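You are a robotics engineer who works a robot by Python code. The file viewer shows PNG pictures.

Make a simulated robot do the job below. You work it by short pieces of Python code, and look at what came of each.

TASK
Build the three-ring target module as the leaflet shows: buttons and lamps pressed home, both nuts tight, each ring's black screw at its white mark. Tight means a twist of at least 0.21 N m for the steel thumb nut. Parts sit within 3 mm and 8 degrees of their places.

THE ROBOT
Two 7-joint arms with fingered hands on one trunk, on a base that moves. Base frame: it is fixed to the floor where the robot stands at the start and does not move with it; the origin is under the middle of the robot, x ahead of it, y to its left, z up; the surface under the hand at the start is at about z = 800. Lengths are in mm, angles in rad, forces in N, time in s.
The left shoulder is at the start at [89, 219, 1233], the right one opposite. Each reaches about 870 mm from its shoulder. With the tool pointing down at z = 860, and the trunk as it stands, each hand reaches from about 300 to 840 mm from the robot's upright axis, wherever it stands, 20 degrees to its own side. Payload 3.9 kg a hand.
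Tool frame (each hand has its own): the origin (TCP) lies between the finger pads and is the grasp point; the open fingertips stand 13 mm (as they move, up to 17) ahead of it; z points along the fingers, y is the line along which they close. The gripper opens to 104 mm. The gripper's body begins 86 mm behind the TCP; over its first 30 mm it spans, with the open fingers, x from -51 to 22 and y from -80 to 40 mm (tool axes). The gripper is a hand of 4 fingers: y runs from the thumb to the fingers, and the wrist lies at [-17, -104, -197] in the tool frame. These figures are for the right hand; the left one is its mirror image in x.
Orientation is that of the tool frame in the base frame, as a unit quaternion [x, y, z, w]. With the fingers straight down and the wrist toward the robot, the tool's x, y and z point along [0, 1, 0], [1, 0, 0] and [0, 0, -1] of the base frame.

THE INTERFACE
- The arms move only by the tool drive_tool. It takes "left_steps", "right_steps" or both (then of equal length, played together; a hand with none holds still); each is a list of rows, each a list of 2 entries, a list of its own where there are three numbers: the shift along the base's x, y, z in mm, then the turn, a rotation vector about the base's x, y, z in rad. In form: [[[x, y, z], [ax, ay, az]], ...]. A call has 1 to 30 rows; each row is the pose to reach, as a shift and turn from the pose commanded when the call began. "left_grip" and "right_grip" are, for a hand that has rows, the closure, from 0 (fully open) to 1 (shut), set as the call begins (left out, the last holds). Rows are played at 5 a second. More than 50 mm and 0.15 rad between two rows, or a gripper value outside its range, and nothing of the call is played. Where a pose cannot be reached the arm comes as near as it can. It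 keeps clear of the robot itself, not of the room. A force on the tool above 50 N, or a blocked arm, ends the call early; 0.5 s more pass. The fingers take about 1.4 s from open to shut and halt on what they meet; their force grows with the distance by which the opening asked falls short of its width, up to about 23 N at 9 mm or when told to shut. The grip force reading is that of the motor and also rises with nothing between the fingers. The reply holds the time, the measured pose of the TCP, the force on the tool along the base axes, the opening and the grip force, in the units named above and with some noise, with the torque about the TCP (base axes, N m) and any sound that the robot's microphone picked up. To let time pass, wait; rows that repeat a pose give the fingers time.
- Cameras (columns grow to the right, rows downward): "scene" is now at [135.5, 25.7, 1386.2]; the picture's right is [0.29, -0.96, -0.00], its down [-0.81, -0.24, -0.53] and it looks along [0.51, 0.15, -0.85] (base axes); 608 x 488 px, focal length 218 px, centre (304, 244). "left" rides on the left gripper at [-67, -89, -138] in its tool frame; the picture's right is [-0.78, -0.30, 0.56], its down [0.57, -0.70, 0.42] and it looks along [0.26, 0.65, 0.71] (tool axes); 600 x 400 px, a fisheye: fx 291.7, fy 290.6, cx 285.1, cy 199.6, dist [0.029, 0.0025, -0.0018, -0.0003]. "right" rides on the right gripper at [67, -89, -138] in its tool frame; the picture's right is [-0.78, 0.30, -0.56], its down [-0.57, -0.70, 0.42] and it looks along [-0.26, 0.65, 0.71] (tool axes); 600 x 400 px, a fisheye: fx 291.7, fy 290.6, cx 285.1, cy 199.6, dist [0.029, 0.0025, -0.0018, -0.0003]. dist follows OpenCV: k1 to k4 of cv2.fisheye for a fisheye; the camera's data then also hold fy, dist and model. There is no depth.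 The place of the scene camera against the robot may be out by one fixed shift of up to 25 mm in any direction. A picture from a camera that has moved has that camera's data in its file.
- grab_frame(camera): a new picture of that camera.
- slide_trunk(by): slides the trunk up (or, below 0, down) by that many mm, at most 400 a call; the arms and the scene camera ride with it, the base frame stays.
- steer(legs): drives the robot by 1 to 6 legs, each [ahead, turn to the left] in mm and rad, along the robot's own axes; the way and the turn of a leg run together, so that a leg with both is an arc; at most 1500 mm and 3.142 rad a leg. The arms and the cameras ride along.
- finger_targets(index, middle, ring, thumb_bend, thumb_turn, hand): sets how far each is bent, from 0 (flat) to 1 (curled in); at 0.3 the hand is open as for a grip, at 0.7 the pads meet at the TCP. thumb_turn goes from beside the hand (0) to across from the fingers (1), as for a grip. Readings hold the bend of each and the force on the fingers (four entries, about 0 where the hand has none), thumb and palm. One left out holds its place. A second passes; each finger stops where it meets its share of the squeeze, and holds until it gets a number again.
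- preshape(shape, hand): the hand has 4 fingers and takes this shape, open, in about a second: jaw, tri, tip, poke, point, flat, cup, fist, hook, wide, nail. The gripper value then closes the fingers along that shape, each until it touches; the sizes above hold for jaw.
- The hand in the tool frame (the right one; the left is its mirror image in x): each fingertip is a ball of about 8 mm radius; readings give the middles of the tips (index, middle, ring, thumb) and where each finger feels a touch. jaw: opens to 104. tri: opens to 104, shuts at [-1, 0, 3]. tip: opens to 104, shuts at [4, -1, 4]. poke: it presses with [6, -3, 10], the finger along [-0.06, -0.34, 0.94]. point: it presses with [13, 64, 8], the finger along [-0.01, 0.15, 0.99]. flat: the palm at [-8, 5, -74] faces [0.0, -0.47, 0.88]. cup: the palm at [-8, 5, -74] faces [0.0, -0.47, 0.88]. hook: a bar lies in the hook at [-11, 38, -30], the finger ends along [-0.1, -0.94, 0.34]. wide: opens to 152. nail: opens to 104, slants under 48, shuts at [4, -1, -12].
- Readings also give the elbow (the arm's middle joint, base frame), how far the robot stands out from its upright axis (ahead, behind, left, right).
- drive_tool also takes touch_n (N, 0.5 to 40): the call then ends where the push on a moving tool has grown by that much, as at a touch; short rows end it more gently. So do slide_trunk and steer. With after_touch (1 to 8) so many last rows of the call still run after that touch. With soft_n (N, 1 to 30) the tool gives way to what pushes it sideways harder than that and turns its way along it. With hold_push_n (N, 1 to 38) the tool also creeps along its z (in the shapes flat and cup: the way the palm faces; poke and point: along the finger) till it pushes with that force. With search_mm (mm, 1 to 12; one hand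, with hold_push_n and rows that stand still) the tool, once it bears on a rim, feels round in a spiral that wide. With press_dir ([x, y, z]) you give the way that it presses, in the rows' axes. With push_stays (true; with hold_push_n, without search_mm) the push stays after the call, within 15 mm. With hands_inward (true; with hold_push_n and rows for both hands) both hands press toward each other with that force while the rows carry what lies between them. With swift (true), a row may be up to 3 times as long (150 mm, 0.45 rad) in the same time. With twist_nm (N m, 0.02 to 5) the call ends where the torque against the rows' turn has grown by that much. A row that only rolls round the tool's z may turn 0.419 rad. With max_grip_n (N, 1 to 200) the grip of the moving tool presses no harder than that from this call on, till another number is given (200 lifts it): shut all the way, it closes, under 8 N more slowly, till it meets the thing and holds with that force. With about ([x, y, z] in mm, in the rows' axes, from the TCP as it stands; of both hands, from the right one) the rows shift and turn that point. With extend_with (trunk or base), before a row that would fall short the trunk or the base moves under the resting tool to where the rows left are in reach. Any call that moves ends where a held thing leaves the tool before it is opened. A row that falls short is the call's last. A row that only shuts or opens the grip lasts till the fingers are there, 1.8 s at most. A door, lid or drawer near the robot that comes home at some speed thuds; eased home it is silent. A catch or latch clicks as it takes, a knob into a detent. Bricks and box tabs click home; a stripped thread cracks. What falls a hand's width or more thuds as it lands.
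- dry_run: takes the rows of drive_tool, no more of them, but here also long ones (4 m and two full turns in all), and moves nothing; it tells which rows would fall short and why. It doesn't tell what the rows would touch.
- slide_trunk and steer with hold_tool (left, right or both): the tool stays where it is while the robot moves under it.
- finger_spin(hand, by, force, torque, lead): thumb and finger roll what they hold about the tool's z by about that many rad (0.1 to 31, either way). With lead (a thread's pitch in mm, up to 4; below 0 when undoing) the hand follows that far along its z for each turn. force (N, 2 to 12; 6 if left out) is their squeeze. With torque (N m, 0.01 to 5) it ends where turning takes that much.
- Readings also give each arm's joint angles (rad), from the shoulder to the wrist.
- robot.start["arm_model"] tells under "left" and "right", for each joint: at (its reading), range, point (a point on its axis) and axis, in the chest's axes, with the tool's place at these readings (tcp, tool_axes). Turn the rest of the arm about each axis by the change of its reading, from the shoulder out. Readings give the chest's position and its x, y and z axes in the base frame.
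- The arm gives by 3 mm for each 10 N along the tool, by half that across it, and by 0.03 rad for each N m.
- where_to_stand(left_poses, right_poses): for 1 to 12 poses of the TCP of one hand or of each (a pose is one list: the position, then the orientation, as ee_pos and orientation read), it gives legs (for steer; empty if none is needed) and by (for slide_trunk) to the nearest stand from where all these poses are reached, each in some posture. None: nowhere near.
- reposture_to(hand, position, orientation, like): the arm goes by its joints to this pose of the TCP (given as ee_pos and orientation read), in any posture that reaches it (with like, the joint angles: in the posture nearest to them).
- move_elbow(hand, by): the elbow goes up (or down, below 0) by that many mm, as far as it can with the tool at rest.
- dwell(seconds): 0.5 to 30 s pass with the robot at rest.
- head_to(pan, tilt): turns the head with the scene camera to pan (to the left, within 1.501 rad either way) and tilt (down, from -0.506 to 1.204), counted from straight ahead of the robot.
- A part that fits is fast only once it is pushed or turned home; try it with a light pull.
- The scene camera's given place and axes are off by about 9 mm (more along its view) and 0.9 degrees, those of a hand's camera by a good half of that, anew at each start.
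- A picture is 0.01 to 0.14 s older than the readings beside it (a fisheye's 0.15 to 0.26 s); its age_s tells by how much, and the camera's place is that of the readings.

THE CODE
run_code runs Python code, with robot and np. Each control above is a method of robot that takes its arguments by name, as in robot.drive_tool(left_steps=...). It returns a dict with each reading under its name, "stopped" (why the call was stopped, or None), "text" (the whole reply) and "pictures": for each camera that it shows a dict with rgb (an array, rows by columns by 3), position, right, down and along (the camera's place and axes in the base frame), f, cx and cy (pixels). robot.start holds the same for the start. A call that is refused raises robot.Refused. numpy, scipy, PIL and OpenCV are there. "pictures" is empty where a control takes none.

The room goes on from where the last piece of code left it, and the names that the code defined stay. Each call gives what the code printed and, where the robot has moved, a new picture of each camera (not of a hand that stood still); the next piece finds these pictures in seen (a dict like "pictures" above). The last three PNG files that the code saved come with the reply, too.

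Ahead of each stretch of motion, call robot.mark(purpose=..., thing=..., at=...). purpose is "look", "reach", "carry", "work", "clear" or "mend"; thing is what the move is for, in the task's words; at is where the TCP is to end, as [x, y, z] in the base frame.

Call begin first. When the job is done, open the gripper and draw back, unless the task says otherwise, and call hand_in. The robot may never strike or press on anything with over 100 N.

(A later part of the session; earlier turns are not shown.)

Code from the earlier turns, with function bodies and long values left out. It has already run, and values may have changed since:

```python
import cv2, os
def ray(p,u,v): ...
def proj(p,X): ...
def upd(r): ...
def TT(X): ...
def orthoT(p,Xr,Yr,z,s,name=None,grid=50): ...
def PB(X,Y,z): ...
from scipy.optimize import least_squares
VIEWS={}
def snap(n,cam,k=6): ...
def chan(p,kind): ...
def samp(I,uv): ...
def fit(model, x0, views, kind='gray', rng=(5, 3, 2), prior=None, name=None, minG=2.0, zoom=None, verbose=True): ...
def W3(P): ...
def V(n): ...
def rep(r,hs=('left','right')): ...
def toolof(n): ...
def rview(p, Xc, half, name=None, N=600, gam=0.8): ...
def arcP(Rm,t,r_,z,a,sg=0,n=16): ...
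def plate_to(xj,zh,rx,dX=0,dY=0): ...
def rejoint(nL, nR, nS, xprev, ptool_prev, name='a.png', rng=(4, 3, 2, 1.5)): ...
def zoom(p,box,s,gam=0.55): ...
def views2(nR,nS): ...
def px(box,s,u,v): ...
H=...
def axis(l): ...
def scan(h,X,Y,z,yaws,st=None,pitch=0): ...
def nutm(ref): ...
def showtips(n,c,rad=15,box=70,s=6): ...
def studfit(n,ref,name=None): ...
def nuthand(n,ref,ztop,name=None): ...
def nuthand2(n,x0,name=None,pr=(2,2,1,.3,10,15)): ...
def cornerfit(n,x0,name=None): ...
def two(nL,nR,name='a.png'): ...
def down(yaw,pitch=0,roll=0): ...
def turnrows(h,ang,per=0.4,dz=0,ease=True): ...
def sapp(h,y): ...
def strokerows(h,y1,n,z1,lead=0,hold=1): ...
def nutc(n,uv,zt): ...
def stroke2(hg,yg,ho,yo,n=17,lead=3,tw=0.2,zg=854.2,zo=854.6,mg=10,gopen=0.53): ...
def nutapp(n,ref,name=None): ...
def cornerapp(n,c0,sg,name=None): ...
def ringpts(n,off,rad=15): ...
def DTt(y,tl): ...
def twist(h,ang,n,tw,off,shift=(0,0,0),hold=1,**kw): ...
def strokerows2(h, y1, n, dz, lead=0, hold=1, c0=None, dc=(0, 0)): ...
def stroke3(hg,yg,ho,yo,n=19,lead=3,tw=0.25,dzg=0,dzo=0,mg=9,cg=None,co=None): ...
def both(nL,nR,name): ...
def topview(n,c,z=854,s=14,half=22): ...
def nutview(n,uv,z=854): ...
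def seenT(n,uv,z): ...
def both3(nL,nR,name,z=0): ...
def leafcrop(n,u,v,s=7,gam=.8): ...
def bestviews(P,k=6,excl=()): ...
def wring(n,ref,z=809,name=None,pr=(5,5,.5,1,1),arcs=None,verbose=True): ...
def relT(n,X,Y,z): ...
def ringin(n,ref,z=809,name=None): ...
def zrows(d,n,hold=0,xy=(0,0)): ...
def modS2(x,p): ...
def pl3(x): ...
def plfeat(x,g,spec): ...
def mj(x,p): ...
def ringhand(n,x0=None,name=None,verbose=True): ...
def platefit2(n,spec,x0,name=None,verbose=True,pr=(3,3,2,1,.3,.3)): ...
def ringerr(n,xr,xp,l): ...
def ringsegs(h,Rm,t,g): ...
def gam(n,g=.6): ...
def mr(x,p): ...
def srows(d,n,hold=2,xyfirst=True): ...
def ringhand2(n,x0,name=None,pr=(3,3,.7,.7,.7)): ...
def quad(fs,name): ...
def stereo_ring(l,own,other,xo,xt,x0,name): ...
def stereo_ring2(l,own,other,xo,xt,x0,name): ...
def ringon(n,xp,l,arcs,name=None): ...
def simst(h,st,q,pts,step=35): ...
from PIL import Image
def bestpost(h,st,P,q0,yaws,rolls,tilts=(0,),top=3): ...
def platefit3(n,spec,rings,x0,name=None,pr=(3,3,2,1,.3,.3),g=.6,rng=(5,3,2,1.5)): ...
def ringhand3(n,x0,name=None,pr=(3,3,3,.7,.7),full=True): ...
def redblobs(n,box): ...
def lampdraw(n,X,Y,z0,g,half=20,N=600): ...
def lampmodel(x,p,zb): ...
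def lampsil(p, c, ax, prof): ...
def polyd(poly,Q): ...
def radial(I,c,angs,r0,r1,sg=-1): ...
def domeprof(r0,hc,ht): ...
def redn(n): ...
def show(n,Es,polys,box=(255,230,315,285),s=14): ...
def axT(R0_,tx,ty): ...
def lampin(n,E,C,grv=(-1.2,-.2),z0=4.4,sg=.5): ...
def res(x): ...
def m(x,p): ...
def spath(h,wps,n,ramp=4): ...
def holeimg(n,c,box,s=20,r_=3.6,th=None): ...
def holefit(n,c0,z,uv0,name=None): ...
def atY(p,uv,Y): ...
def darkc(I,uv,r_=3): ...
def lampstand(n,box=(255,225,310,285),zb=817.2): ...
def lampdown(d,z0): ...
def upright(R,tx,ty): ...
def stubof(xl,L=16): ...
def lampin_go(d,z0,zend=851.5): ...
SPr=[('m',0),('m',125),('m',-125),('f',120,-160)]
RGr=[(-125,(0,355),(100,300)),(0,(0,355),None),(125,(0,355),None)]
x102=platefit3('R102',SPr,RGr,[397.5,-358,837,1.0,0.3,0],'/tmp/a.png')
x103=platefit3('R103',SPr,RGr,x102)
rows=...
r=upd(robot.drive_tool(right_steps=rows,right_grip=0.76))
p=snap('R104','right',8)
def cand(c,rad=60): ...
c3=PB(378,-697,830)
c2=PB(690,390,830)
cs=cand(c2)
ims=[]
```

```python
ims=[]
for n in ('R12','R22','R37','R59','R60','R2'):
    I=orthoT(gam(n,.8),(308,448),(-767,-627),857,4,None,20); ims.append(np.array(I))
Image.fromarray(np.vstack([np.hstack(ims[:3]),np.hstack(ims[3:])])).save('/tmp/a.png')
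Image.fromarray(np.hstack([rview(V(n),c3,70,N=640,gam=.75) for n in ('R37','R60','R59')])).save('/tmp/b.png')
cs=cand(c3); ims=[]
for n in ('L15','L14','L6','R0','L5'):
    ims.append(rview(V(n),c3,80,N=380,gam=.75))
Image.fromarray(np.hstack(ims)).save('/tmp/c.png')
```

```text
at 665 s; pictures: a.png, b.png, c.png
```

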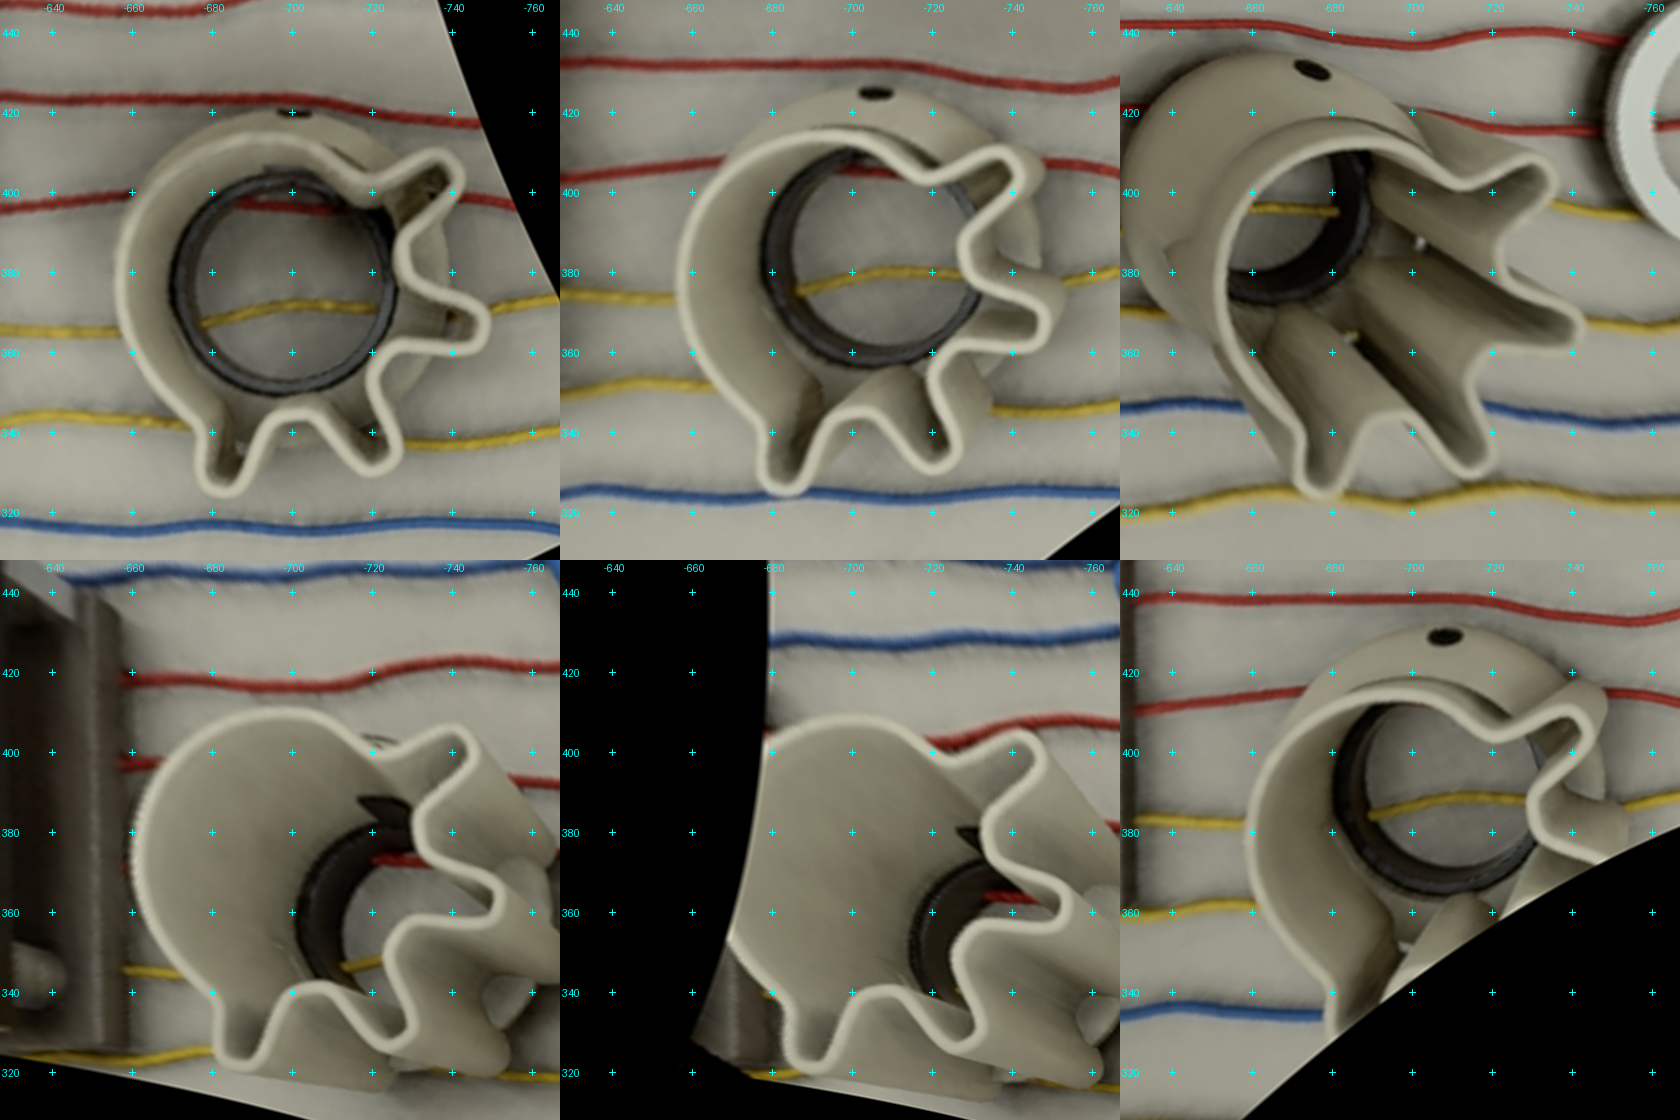

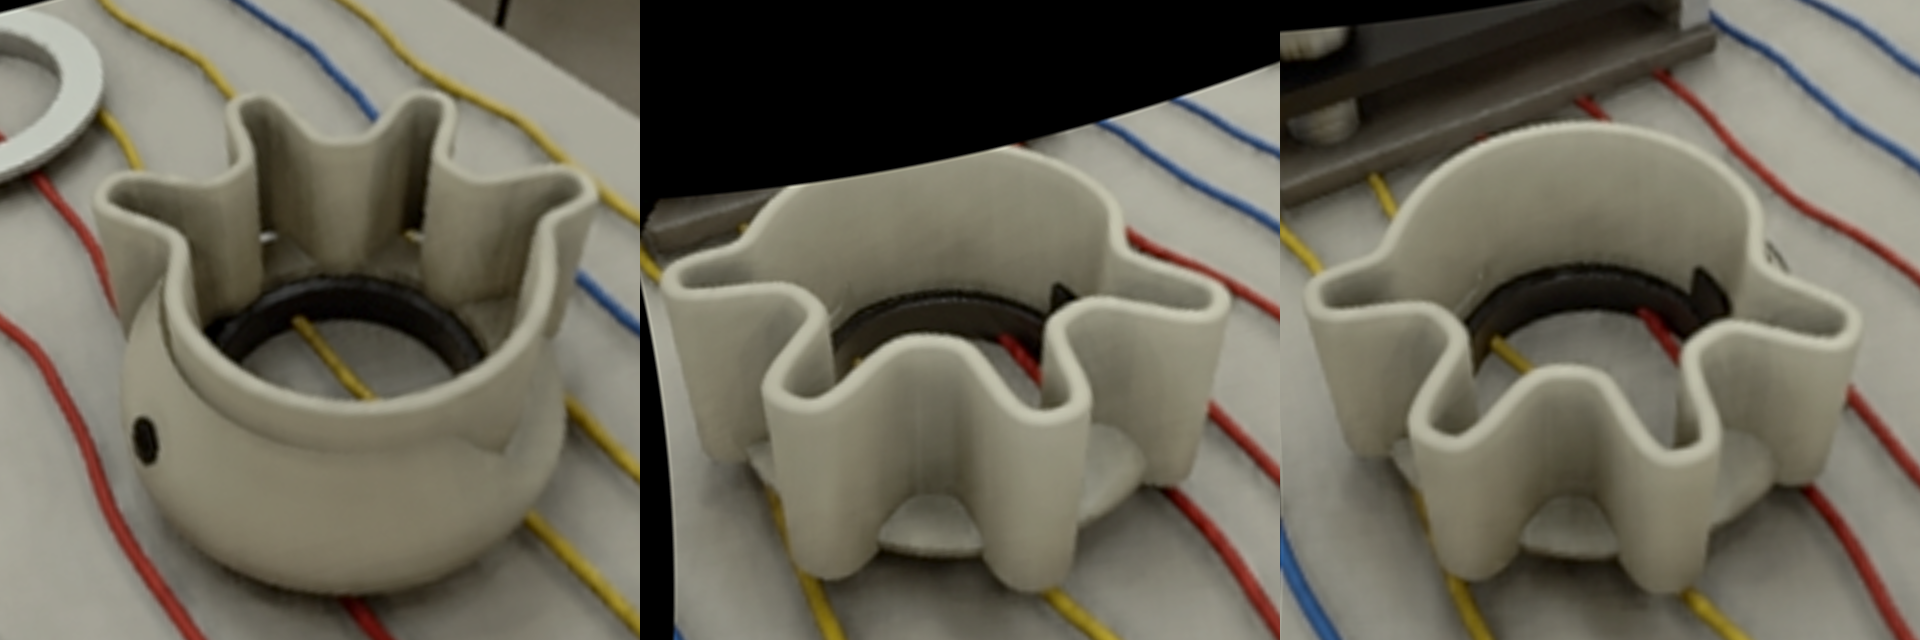

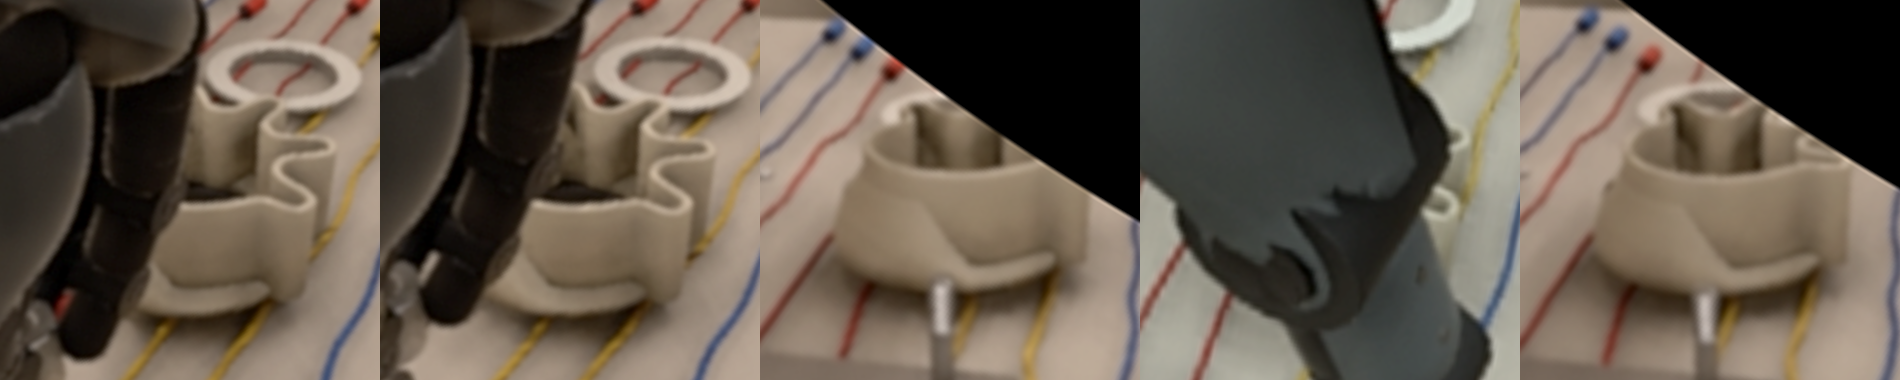

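```python
from scipy.interpolate import splprep, splev
px=np.array([(121,275),(128,225),(150,185),(185,155),(225,138),(265,136),(305,147),(335,166),(358,183),(378,184),(405,170),(435,154),(452,158),(459,178),(445,200),(418,222),(402,245),(405,268),(425,285),(460,298),(482,312),(483,335),(468,347),(430,346),(395,347),(376,362),(372,388),(385,420),(396,448),(390,466),(370,470),(348,452),(325,426),(300,413),(275,420),(258,448),(243,480),(226,491),(205,483),(199,455),(199,432),(188,414),(160,385),(133,335)],float)
XY=np.c_[448-px[:,1]/4,-627-px[:,0]/4]
p=V('R12'); uv=proj(p,W3(np.c_[XY,np.full(len(XY),857)]))
def respl(P,n,s=0):
    tck,_=splprep(np.r_[P,P[:1]].T,s=s,per=1); t=np.linspace(0,1,2000); Q=np.array(splev(t,tck)).T; L=np.r_[0,np.cumsum(np.linalg.norm(np.diff(Q,axis=0),axis=1))]; tt=np.interp(np.linspace(0,L[-1],n,endpoint=False),L,t)
    T_=np.array(splev(tt,tck,der=1)).T; return np.array(splev(tt,tck)).T,T_/np.linalg.norm(T_,axis=1)[:,None]
I=cv2.GaussianBlur(chan(p,'gray'),(0,0),.5)
for it in range(2):
    Q,T_=respl(uv,150); n_=np.c_[-T_[:,1],T_[:,0]]; s=np.arange(-1.5,1.51,.1); q=Q[:,None]+s[None,:,None]*n_[:,None]
    g=2*samp(I,q)-samp(I,q+2*n_[:,None])-samp(I,q-2*n_[:,None]); uv=Q+s[g.argmax(1)][:,None]*n_; uv,_=respl(uv,150,s=150*.03)
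UV12=uv
def ridgefit(n,tmpl,x0,pr=(5,5,3,5,.3,.3),mask=None,name=None,rng=(4,2.5,1.5),verbose=True,frame=None):
    # tmpl: (P2d,T2d) in ring frame (x to the screw); x=[X,Y,z,yaw,tx,ty] (table frame) of the top rim's centre
    p=V(n); I=cv2.GaussianBlur(chan(p,'gray'),(0,0),.5); P2,T2=tmpl; x=np.array(x0,float); fr=frame or pl3
    def pts(x):
        Rm,t=fr(x); return Rm.apply(np.c_[P2,0*P2[:,0]])+t,Rm.apply(np.c_[T2,0*T2[:,0]])
    for R in rng:
        P,T_=pts(x); uv=proj(p,P); t=proj(p,P+.2*T_)-uv; t/=np.linalg.norm(t,axis=1)[:,None]; n_=np.c_[-t[:,1],t[:,0]]
        w=np.clip(2.0*p['f']/np.linalg.norm(P.mean(0)-p['position']),1.5,4); s=np.arange(-R,R+.01,.1); q=uv[:,None]+s[None,:,None]*n_[:,None]
        a=samp(I,q); g=np.minimum(a-samp(I,q+w*n_[:,None]),a-samp(I,q-w*n_[:,None])); i=g.argmax(1); gm=g.max(1)
        ok=(i>0)&(i<len(s)-1)&(gm>3)&(uv[:,0]>4)&(uv[:,0]<I.shape[1]-5)&(uv[:,1]>4)&(uv[:,1]<I.shape[0]-5)
        if mask is not None: ok&=mask(uv,P)
        e=uv+s[i][:,None]*n_; wt=np.sqrt(np.clip(gm/np.median(gm[ok]),0,1))
        s_=least_squares(lambda x:np.r_[(((proj(p,pts(x)[0])-e)*n_).sum(1)*wt)[ok]/.3,(x-np.array(x0))/np.array(pr)],x,loss='cauchy'); x=s_.x
    if verbose: print(n,'rim',x.round(2),'n',ok.sum(),'med',(np.median(abs(s_.fun))*.3).round(2))
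    if name is not None:
        uv=proj(p,pts(x)[0]); c=(uv.max(0)+uv.min(0))/2; z=min(12,540/(np.ptp(uv,axis=0).max()+30)); M=np.array([[z,0,300-z*c[0]],[0,z,300-z*c[1]]])
        t=cv2.warpAffine(gam(n,.8)['rgb'],M,(600,600),flags=cv2.INTER_CUBIC)
        for a,o in zip(uv,ok): cv2.circle(t,tuple((z*(a-c)+300).round().astype(int).tolist()),1,(255,0,255) if o else (0,200,255),-1)
        if isinstance(name,list): name.append(t)
        else: Image.fromarray(t).save(name)
    return x
def mktmpl(z):
    P=np.array([H(V('R12'),a,z)[:2] for a in UV12]); return P
for z in (850,853,856):
    P=mktmpl(z); c=np.array([377,-696.]); tm=respl(P-c,150); print(z)
    for n,dz in (('R22',0),('R37',0),('R59',0)):
        ridgefit(n,tm,[377,-696,z,0,0,0],pr=(9,9,.05,5,.1,.1),rng=(7,4,2.5,1.5))
```

```text
850
R22 rim [ 376.23 -695.13  850.01    0.78    0.59   -0.04] n 135 med 0.24
R37 rim [ 372.63 -695.55  851.57    0.46   -0.33    0.56] n 137 med 0.22
R59 rim [ 375.78 -696.8   851.97    0.75    0.02   -0.23] n 131 med 0.23
853
R22 rim [ 376.83 -695.79  853.01    0.75    0.73   -0.03] n 134 med 0.24
R37 rim [ 373.74 -693.99  853.01    0.43   -0.51    0.75] n 136 med 0.22
R59 rim [ 374.86 -698.17  853.87    0.75    0.02   -0.3 ] n 132 med 0.23
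856
R22 rim [ 377.41 -696.44  856.01    0.75    0.86   -0.03] n 135 med 0.25
R37 rim [ 375.68 -691.51  855.99    0.41   -0.06    0.4 ] n 129 med 0.2
R59 rim [ 373.84 -699.79  856.      0.74    0.04   -0.22] n 131 med 0.23
at 665 s; pictures: none, as the robot has not moved
```

```python
ZT=851.5; P=mktmpl(ZT); c=np.array([377,-696.]); tm=respl(P-c,150)
XV={}; ims=[]
for n in ('R12','R22','R37','R59','R2','R65','R34','R60'):
    XV[n]=ridgefit(n,tm,[377,-696,ZT,0,0,0],pr=(9,9,1,5,.3,.3),rng=(7,4,2.5,1.5),name=ims)
Image.fromarray(np.vstack([np.hstack(ims[:3]),np.hstack(ims[3:6])])).save('/tmp/a.png')
# round wall circle
Q=tm[0]; a=np.degrees(np.arctan2(Q[:,1],Q[:,0])); sel=(a>-10)&(a<135)
s_=least_squares(lambda x:np.hypot(*(Q[sel]-x[:2]).T)-x[2],[0,0,37]); print('wall circle',s_.x.round(2),abs(s_.fun).max())
# screw rays in ring frame
def darkblob(n,uv,r_=9):
    I=chan(V(n),'gray'); u,v=int(uv[0]),int(uv[1]); W=I[v-r_:v+r_+1,u-r_:u+r_+1]; w=np.clip(np.median(W)*.6-W,0,None); yy,xx=np.mgrid[-r_:r_+1,-r_:r_+1]; return np.array([u+(w*xx).sum()/w.sum(),v+(w*yy).sum()/w.sum()])
A=np.zeros((3,3)); bb=np.zeros(3); rays=[]
for n,XYo in (('R22',(425,-706)),('R37',(431,-675)),('R2',(429,-708)),('R12',(420,-700))):
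    p=V(n); uv=darkblob(n,proj(p,PB(*XYo,857)),6 if n!='R12' else 3); Rm,t=pl3(XV[n]); o=Rm.inv().apply(p['position']-t); d=Rm.inv().apply(ray(p,*uv)); M=np.eye(3)-np.outer(d,d); A+=M; bb+=M@o; rays.append((o,d))
S=np.linalg.solve(A,bb); print('screw',S.round(1),[np.linalg.norm(np.cross(S-o,d)).round(2) for o,d in rays])
# spigot
def m(x,p):
    Rm,t=pl3(XV[p['name']]); cc=t+Rm.apply([x[0],x[1],0]); n=p['name']
    if n=='R12': return [arcP(Rm,cc,x[2],x[3],(30,260),1,30)]
    if n=='R22': return [arcP(Rm,cc,x[2],x[3],(40,190),1,24)]
    if n=='R37': return [arcP(Rm,cc,x[2],x[3],(180,280),1,16)]
    if n=='R59': return [arcP(Rm,cc,x[2],x[3],(20,110),1,16)]
print(fit(m,[0,0,33,-37],[gam(n,.8) for n in ('R12','R22','R37','R59')],'gray',prior=[5,5,5,8],rng=(6,4,2),name='/tmp/b.png'))
```

```text
R12 rim [ 376.87 -696.6   852.4     0.65    1.13    0.15] n 129 med 0.27
R22 rim [ 376.55 -695.66  852.22    0.8     0.19   -0.62] n 132 med 0.2
R37 rim [ 373.32 -694.65  852.51    0.45   -0.31    0.6 ] n 134 med 0.22
R59 rim [ 375.3  -697.52  852.93    0.73    0.04   -0.29] n 131 med 0.2
R2 rim [ 376.15 -697.1   851.18    0.05    1.51    0.1 ] n 82 med 0.21
R65 rim [ 377.3  -697.47  853.89   -0.27    0.04    4.13] n 70 med 0.19
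R34 rim [ 375.68 -696.29  853.68   -0.3     0.06    0.07] n 84 med 0.32
R60 rim [ 375.53 -697.75  852.38    0.73    0.45   -0.23] n 109 med 0.29
wall circle [ 0.11  3.11 37.77] 0.6257429299553863
screw [ 50.2  -1.6 -27.1] [np.float64(0.39), np.float64(0.08), np.float64(0.29), np.float64(0.59)]
fit [  1.69   3.77  34.22 -41.38] n [30, 24, 16, 16] med 0.37
[  1.687   3.773  34.222 -41.383]
at 665 s; pictures: a.png
```

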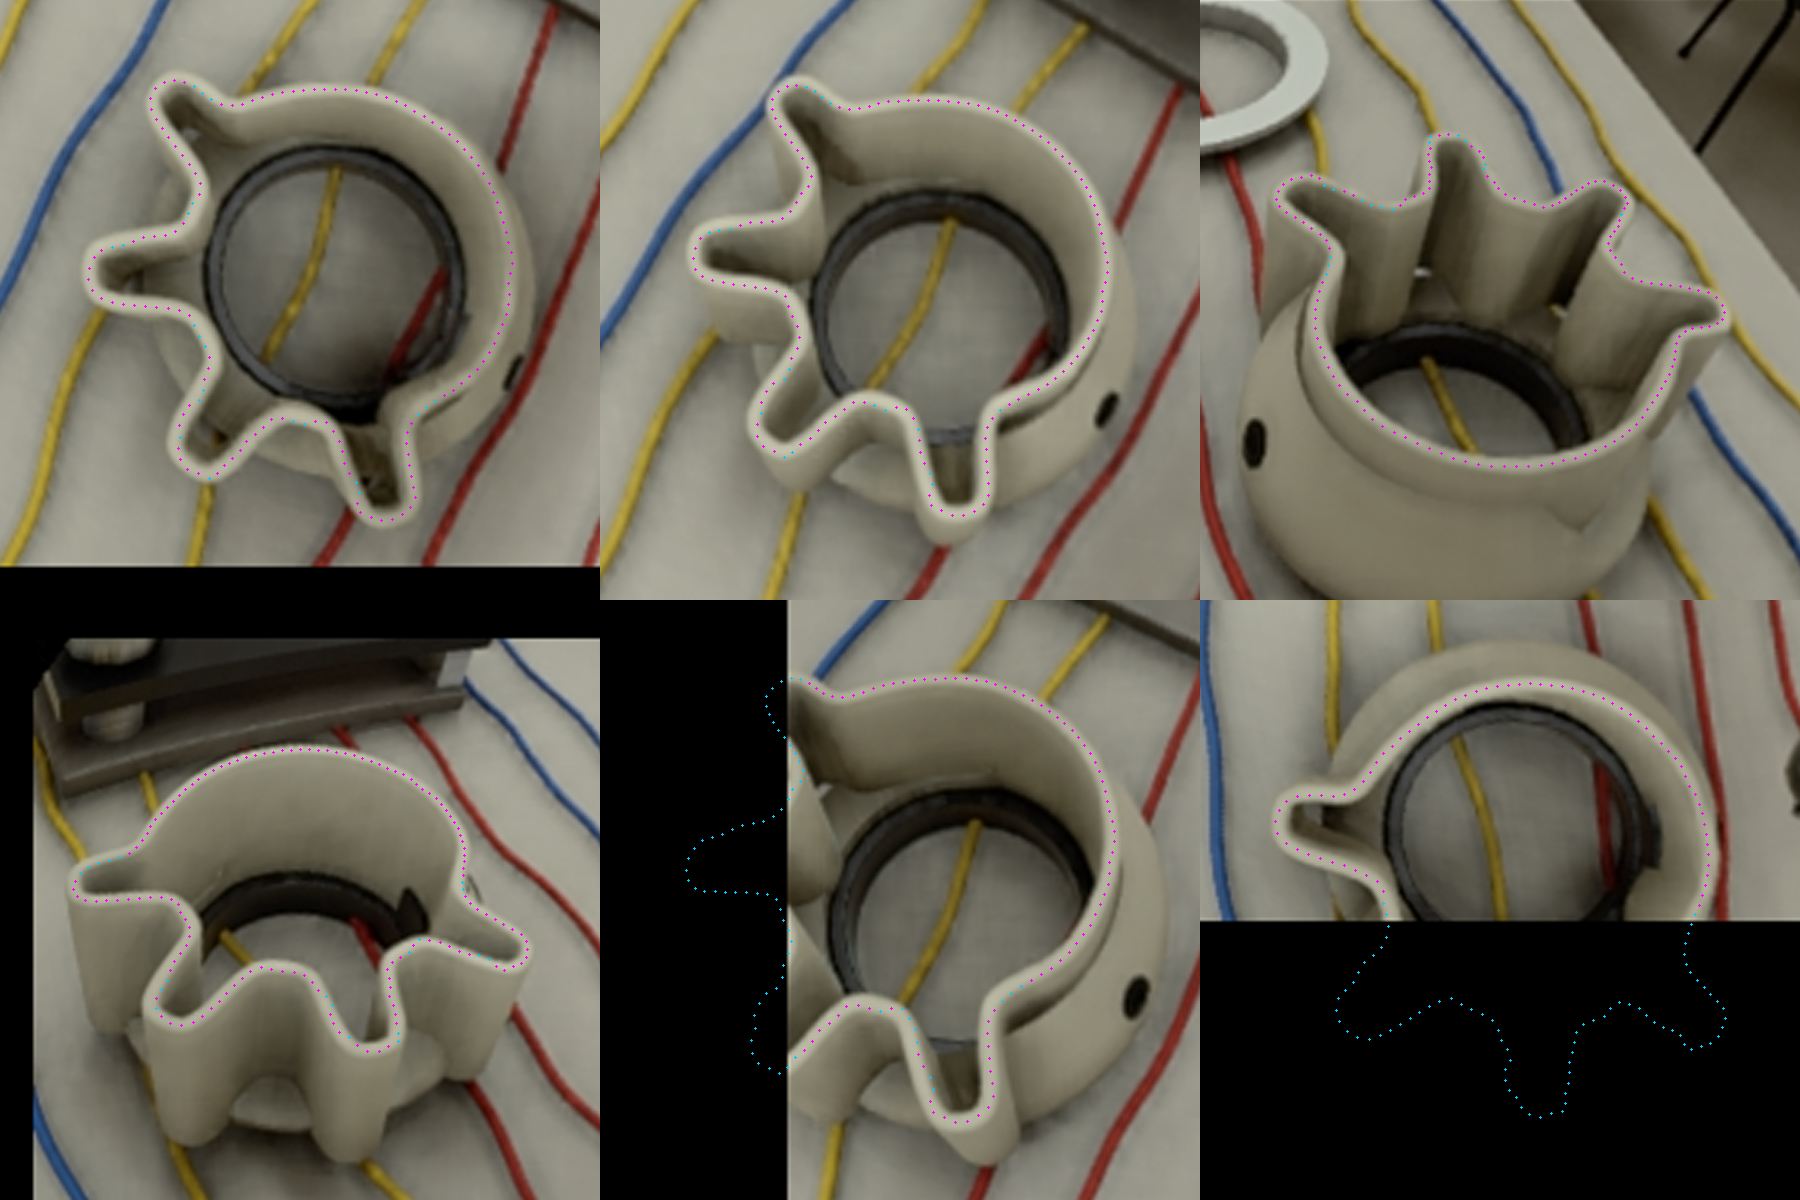

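```python
def ridgepts(n,tmpl,x):
    p=V(n); I=cv2.GaussianBlur(chan(p,'gray'),(0,0),.5); P2,T2=tmpl; Rm,t=pl3(x); N2=np.c_[-T2[:,1],T2[:,0]]
    P=Rm.apply(np.c_[P2,0*P2[:,0]])+t; Nn=Rm.apply(np.c_[N2,0*P2[:,0]]); s=np.arange(-2,2.01,.1)
    f=lambda o: samp(I,proj(p,P[:,None]+(s[None,:,None]+o)*Nn[:,None])); a=f(0); g=np.minimum(a-f(2.2),a-f(-2.2)); i=g.argmax(1); gm=g.max(1); uv=proj(p,P)
    ok=(i>0)&(i<len(s)-1)&(gm>3)&(uv[:,0]>6)&(uv[:,0]<594)&(uv[:,1]>6)&(uv[:,1]<394); return s[i],ok*np.clip(gm/15,0,1)
from scipy.ndimage import gaussian_filter1d as gf1
NV=('R12','R22','R37','R59','R60','R2')
for it in range(3):
    S_=[ridgepts(n,tm,XV[n]) for n in NV]; num=sum(a*w for a,w in S_); den=sum(w for a,w in S_); off=gf1(num,.8,mode='wrap')/np.maximum(gf1(den,.8,mode='wrap'),.2)
    tm=respl(tm[0]+off[:,None]*np.c_[-tm[1][:,1],tm[1][:,0]],150,s=1.0)
    for n in NV: XV[n]=ridgefit(n,tm,[*XV[n][:2],852.3,XV[n][3],0,0],pr=(9,9,1,5,.2,.2),rng=(2.5,1.5),verbose=it==2)
def m(x,p):
    Rm,t=pl3(XV[p['name']]); cc=t+Rm.apply([x[0],x[1],0]); n=p['name']; c=TT(p['position']); a=np.degrees(np.arctan2(c[1]+696,c[0]-377))
    far=arcP(Rm,cc,x[2],x[4],(a+120,a+240) if n in('R12','R22') else (a+140,a+220),-1,24); out=[far]
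    if n in('R12',): out.append(arcP(Rm,cc,x[2],x[3],(a-70,a+0),-1,14))
    out.append(arcP(Rm,cc,x[5],x[3],(a+110,a+250) if n in('R12','R22') else (a+140,a+220),1,24))
    return out
xs=fit(m,[1.5,3.5,29,-41,-52,34],[gam(n,.8) for n in ('R12','R22','R37')],'gray',prior=[5,5,5,4,.5,5],rng=(6,4,2),name='/tmp/b.png',zoom=4)
```

```text
R12 rim [ 377.   -696.31  852.04    0.73    0.97    1.11] n 150 med 0.18
R22 rim [ 376.62 -695.45  852.14    0.72    0.38   -0.06] n 150 med 0.17
R37 rim [ 373.34 -694.43  852.6     0.74   -0.44    0.43] n 144 med 0.12
R59 rim [ 375.12 -697.66  853.29    0.82   -0.     -0.19] n 150 med 0.15
R60 rim [ 375.43 -697.63  852.39    0.77    0.2    -0.39] n 122 med 0.18
R2 rim [ 376.49 -697.79  853.26    0.67    0.57   -0.22] n 91 med 0.1
fit [  2.07   3.27  29.74 -42.25 -54.72  34.86] n [51, 48, 43] med 0.16
at 665 s; pictures: b.png
```

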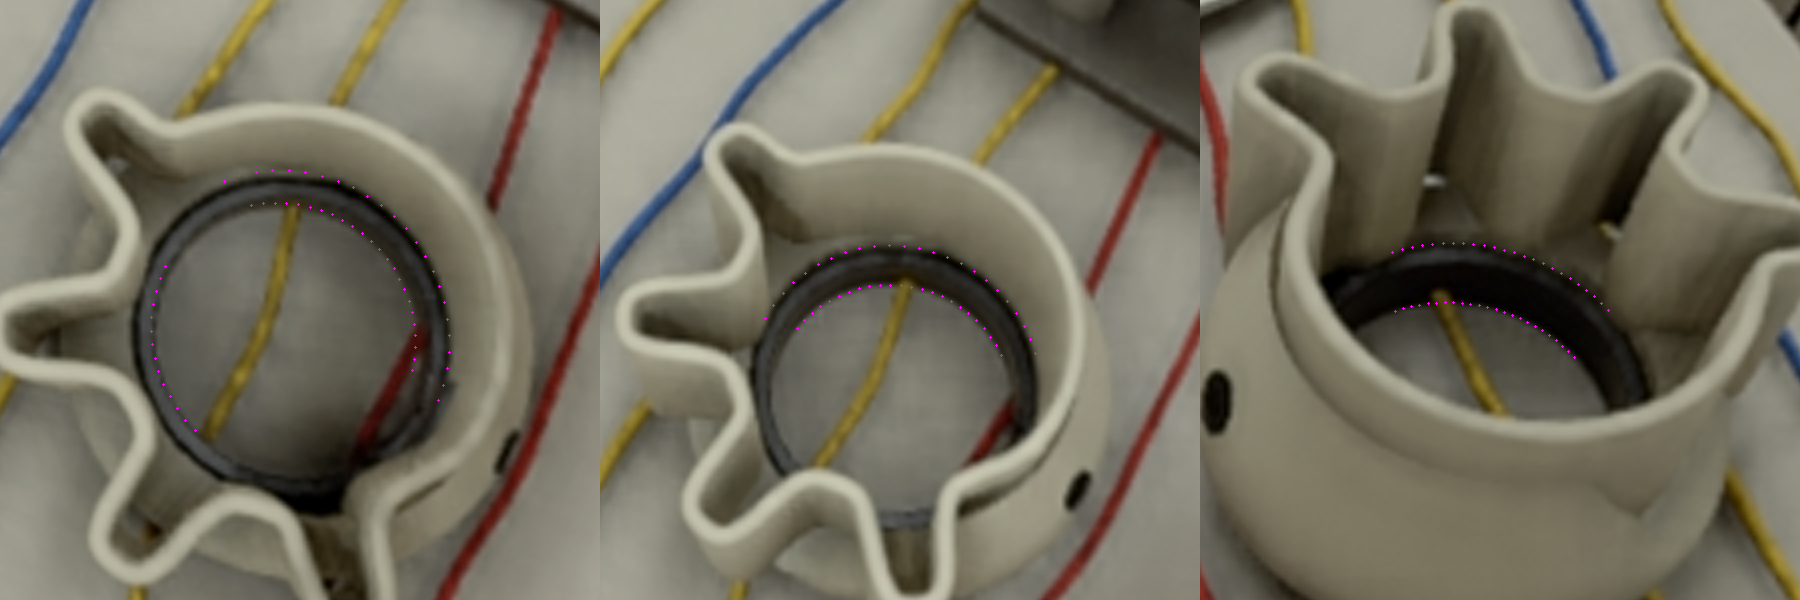

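```python
for n in ('R65','R34','R11'): XV[n]=ridgefit(n,tm,[376.5,-697,852.5,0.7,0,0],pr=(9,9,1,5,.2,.2),rng=(4,2.5,1.5))
def ringortho(n,x,z,half=62,s=5,g=.6,circs=(),fr=None):
    p=gam(n,g); Rm,t=(fr or pl3)(x); a=np.arange(half,-half,-1/s); Yv,Xv=np.meshgrid(a,a); P=Rm.apply(np.c_[Xv.ravel(),Yv.ravel(),np.full(Xv.size,z)])+t
    uv=proj(p,P).astype(np.float32).reshape(*Xv.shape,2); im=cv2.remap(p['rgb'],uv[...,0],uv[...,1],cv2.INTER_CUBIC)
    for cx,cy,r_ in circs:
        for th in np.radians(np.arange(0,360,6)): cv2.circle(im,(int((half-cy-r_*np.sin(th))*s),int((half-cx-r_*np.cos(th))*s)),1,(255,0,255),-1)
    return im
def m(x,p):
    Rm,t=pl3(XV[p['name']]); cc=t+Rm.apply([x[0],x[1],0]); n=p['name']
    A={'R12':[(15,290)],'R11':[(15,290)],'R34':[(15,330)],'R65':[(15,200)],'R22':[(20,220)]}[n]
    return [arcP(Rm,cc,x[2],x[3],a,1,40) for a in A]
xs=fit(m,[1.5,3.3,33.5,-41],[gam(n,.8) for n in ('R12','R34','R65','R22')],'gray',prior=[5,5,5,4],rng=(4,3,2))
Image.fromarray(np.hstack([ringortho(n,XV[n],xs[3],circs=[(xs[0],xs[1],xs[2]),(xs[0],xs[1],48)]) for n in ('R12','R34','R65')])).save('/tmp/b.png')
```

```text
R65 rim [ 377.33 -697.2   851.35    0.86   -0.01   -0.  ] n 72 med 0.17
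R34 rim [ 375.56 -695.54  852.7     0.61   -1.11    0.14] n 102 med 0.19
R11 rim [ 377.21 -697.14  852.28    0.82    0.38    0.81] n 150 med 0.19
fit [  2.24   3.36  34.49 -41.35] n [39, 26, 40, 40] med 0.29
at 665 s; pictures: b.png
```

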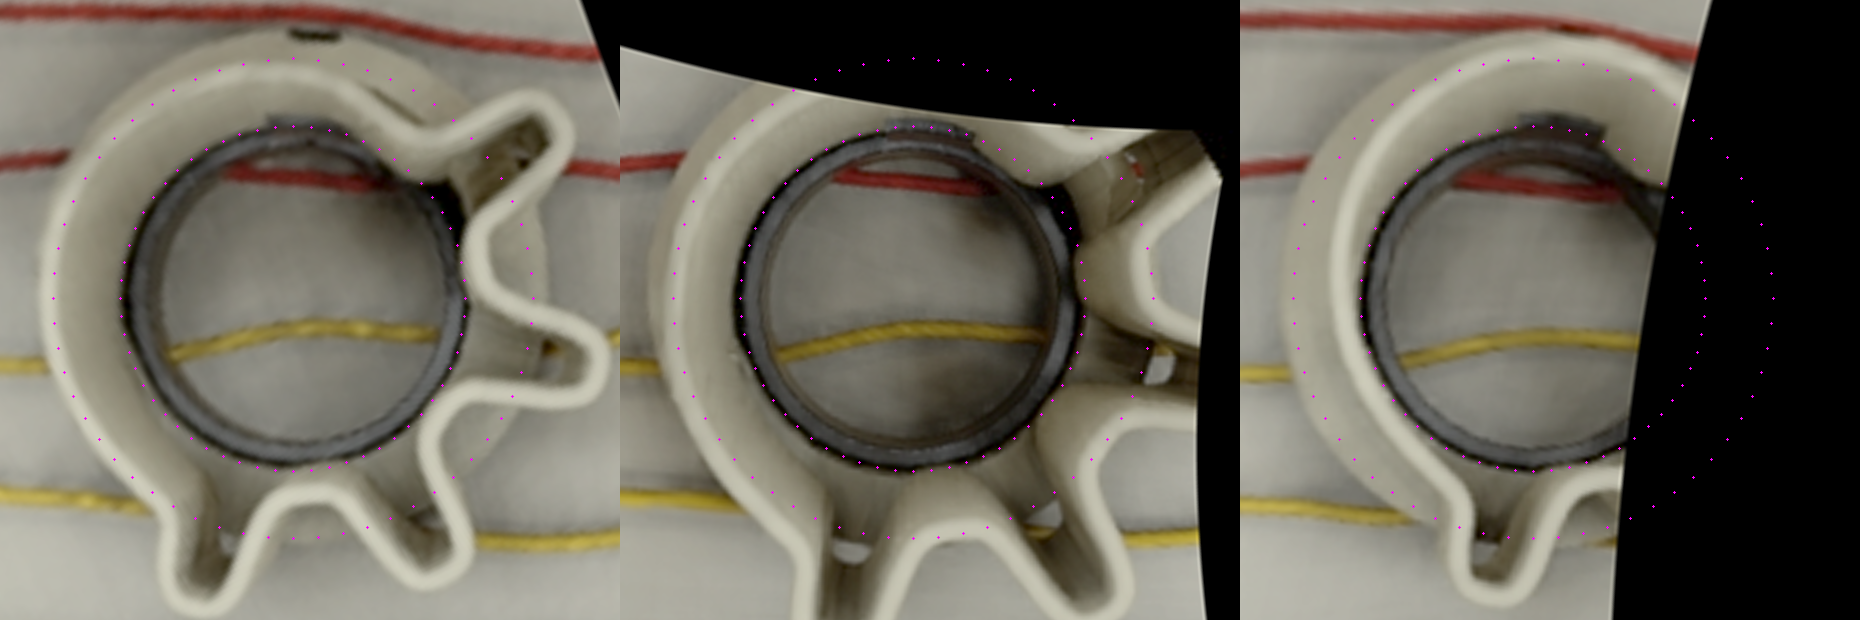

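```python
A=np.zeros((3,3)); bb=np.zeros(3)
for n,XYo in (('R22',(425,-706)),('R37',(431,-675)),('R2',(429,-708)),('R12',(420,-700))):
    p=V(n); uv=darkblob(n,proj(p,PB(*XYo,857)),6 if n!='R12' else 3); Rm,t=pl3(XV[n]); o=Rm.inv().apply(p['position']-t); d=Rm.inv().apply(ray(p,*uv)); M=np.eye(3)-np.outer(d,d); A+=M; bb+=M@o
S=np.linalg.solve(A,bb); cs_=np.array([2.2,3.3]); a0=np.arctan2(S[1]-cs_[1],S[0]-cs_[0]); print(S.round(1),np.degrees(a0))
Rz=np.array([[np.cos(a0),np.sin(a0)],[-np.sin(a0),np.cos(a0)]]); TM=((tm[0]-cs_)@Rz.T,tm[1]@Rz.T); SCREW=np.array([np.hypot(*(S[:2]-cs_)),0,S[2]])
Qd,_=respl(TM[0],1200); rr=np.hypot(*Qd.T); aa=np.degrees(np.arctan2(Qd[:,1],Qd[:,0]))
from scipy.signal import argrelextrema
print('lobes',[(round(aa[i]),round(rr[i],1)) for i in argrelextrema(rr,np.greater,order=40,mode='wrap')[0]],'valleys',[(round(aa[i]),round(rr[i],1)) for i in argrelextrema(rr,np.less,order=40,mode='wrap')[0]])
def seat(th,off,rb=7,hw=1.4):
    u=np.array([np.cos(np.radians(th)),np.sin(np.radians(th))]); v=np.array([-u[1],u[0]])
    for s in np.arange(75,20,-.1):
        c=s*u+off*v; d=np.linalg.norm(Qd-c,axis=1)
        if d.min()<rb+hw: n_=(c-Qd[d.argmin()])/d.min(); return round(s,1),round(np.degrees(np.arctan2(n_@v,n_@u)))
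for th in range(-80,-59,2): print(th,'single',seat(th,0),seat(th,0,9.5),'pair',seat(th,-10.7),seat(th,10.7),'opp',seat(th+180,0),seat(th+180,-10.7),seat(th+180,10.7))
ims=[]
for n in ('L16','L17','L19'):
    best=None
    for yw in range(-100,-20,10):
        for dx in (-8,0,8):
            try: x=ridgefit(n,TM,[690+dx,390,852,yw,0,0],pr=(15,15,.5,15,.1,.1),rng=(6,4,2.5,1.5),verbose=False)
            except Exception: continue
            Rm,t=pl3(x); I=cv2.GaussianBlur(chan(V(n),'gray'),(0,0),.5); P=Rm.apply(np.c_[TM[0],np.zeros(150)])+t; sc=(samp(I,proj(V(n),P))-samp(cv2.GaussianBlur(I,(0,0),2),proj(V(n),P))).mean()
            if best is None or sc>best[0]: best=(sc,x)
    ridgefit(n,TM,best[1],pr=(15,15,.5,15,.1,.1),rng=(2,1.5),name=ims)
Image.fromarray(np.hstack(ims)).save('/tmp/a.png')
x3=ridgefit('R65',TM,[379.5,-694,852,-5,0,0],pr=(9,9,1,5,.2,.2))
```

```text
[ 50.3  -1.8 -26.6] -6.000915446610741
lobes [(-55, np.float64(56.1)), (-99, np.float64(57.4)), (-143, np.float64(57.5)), (173, np.float64(56.5))] valleys [(-31, np.float64(33.6)), (-77, np.float64(35.4)), (-121, np.float64(36.1)), (-164, np.float64(35.7))]
-80 single (np.float64(47.0), 68) (np.float64(53.7), 64) pair (np.float64(61.7), 26) (np.float64(54.4), -45) opp (np.float64(45.7), -2) (np.float64(44.0), -16) (np.float64(45.0), 11)
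-78 single (np.float64(44.0), 45) (np.float64(49.5), 67) pair (np.float64(60.1), 34) (np.float64(56.5), -42) opp (np.float64(45.8), -3) (np.float64(44.1), -15) (np.float64(45.0), 11)
-76 single (np.float64(44.3), -56) (np.float64(49.5), -61) pair (np.float64(58.2), 40) (np.float64(58.5), -34) opp (np.float64(45.9), -3) (np.float64(44.1), -16) (np.float64(45.1), 10)
-74 single (np.float64(47.3), -65) (np.float64(52.6), -58) pair (np.float64(55.9), 47) (np.float64(60.1), -28) opp (np.float64(45.9), -2) (np.float64(44.2), -15) (np.float64(45.2), 11)
-72 single (np.float64(50.7), -61) (np.float64(55.4), -55) pair (np.float64(53.3), 53) (np.float64(61.4), -20) opp (np.float64(46.0), -3) (np.float64(44.3), -16) (np.float64(45.3), 10)
-70 single (np.float64(53.8), -58) (np.float64(58.1), -52) pair (np.float64(50.4), 56) (np.float64(62.3), -13) opp (np.float64(46.1), -2) (np.float64(44.3), -16) (np.float64(45.3), 11)
-68 single (np.float64(56.6), -53) (np.float64(60.5), -46) pair (np.float64(47.4), 57) (np.float64(63.0), -3) opp (np.float64(46.2), -3) (np.float64(44.4), -17) (np.float64(45.4), 12)
-66 single (np.float64(59.1), -46) (np.float64(62.4), -39) pair (np.float64(44.7), 52) (np.float64(63.4), 4) opp (np.float64(46.2), -2) (np.float64(44.5), -16) (np.float64(45.5), 11)
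-64 single (np.float64(60.9), -39) (np.float64(64.0), -32) pair (np.float64(42.7), 33) (np.float64(63.5), 11) opp (np.float64(46.3), -3) (np.float64(44.5), -17) (np.float64(45.5), 12)
-62 single (np.float64(62.4), -29) (np.float64(65.2), -25) pair (np.float64(43.0), -69) (np.float64(63.4), 16) opp (np.float64(46.4), -2) (np.float64(44.6), -16) (np.float64(45.5), 11)
-60 single (np.float64(63.4), -20) (np.float64(66.0), -17) pair (np.float64(49.1), -74) (np.float64(63.0), 22) opp (np.float64(46.5), -3) (np.float64(44.7), -17) (np.float64(45.6), 12)
L16 rim [672.16 368.27 852.88 -63.76   0.6   -0.81] n 150 med 0.21
L17 rim [671.85 368.97 852.08 -63.55  -0.    -0.45] n 150 med 0.22
L19 rim [673.88 367.89 853.28 -63.63  -0.03  -0.1 ] n 119 med 0.16
R65 rim [ 379.48 -693.87  851.34   -5.14   -0.      0.  ] n 72 med 0.1
at 665 s; pictures: a.png
```

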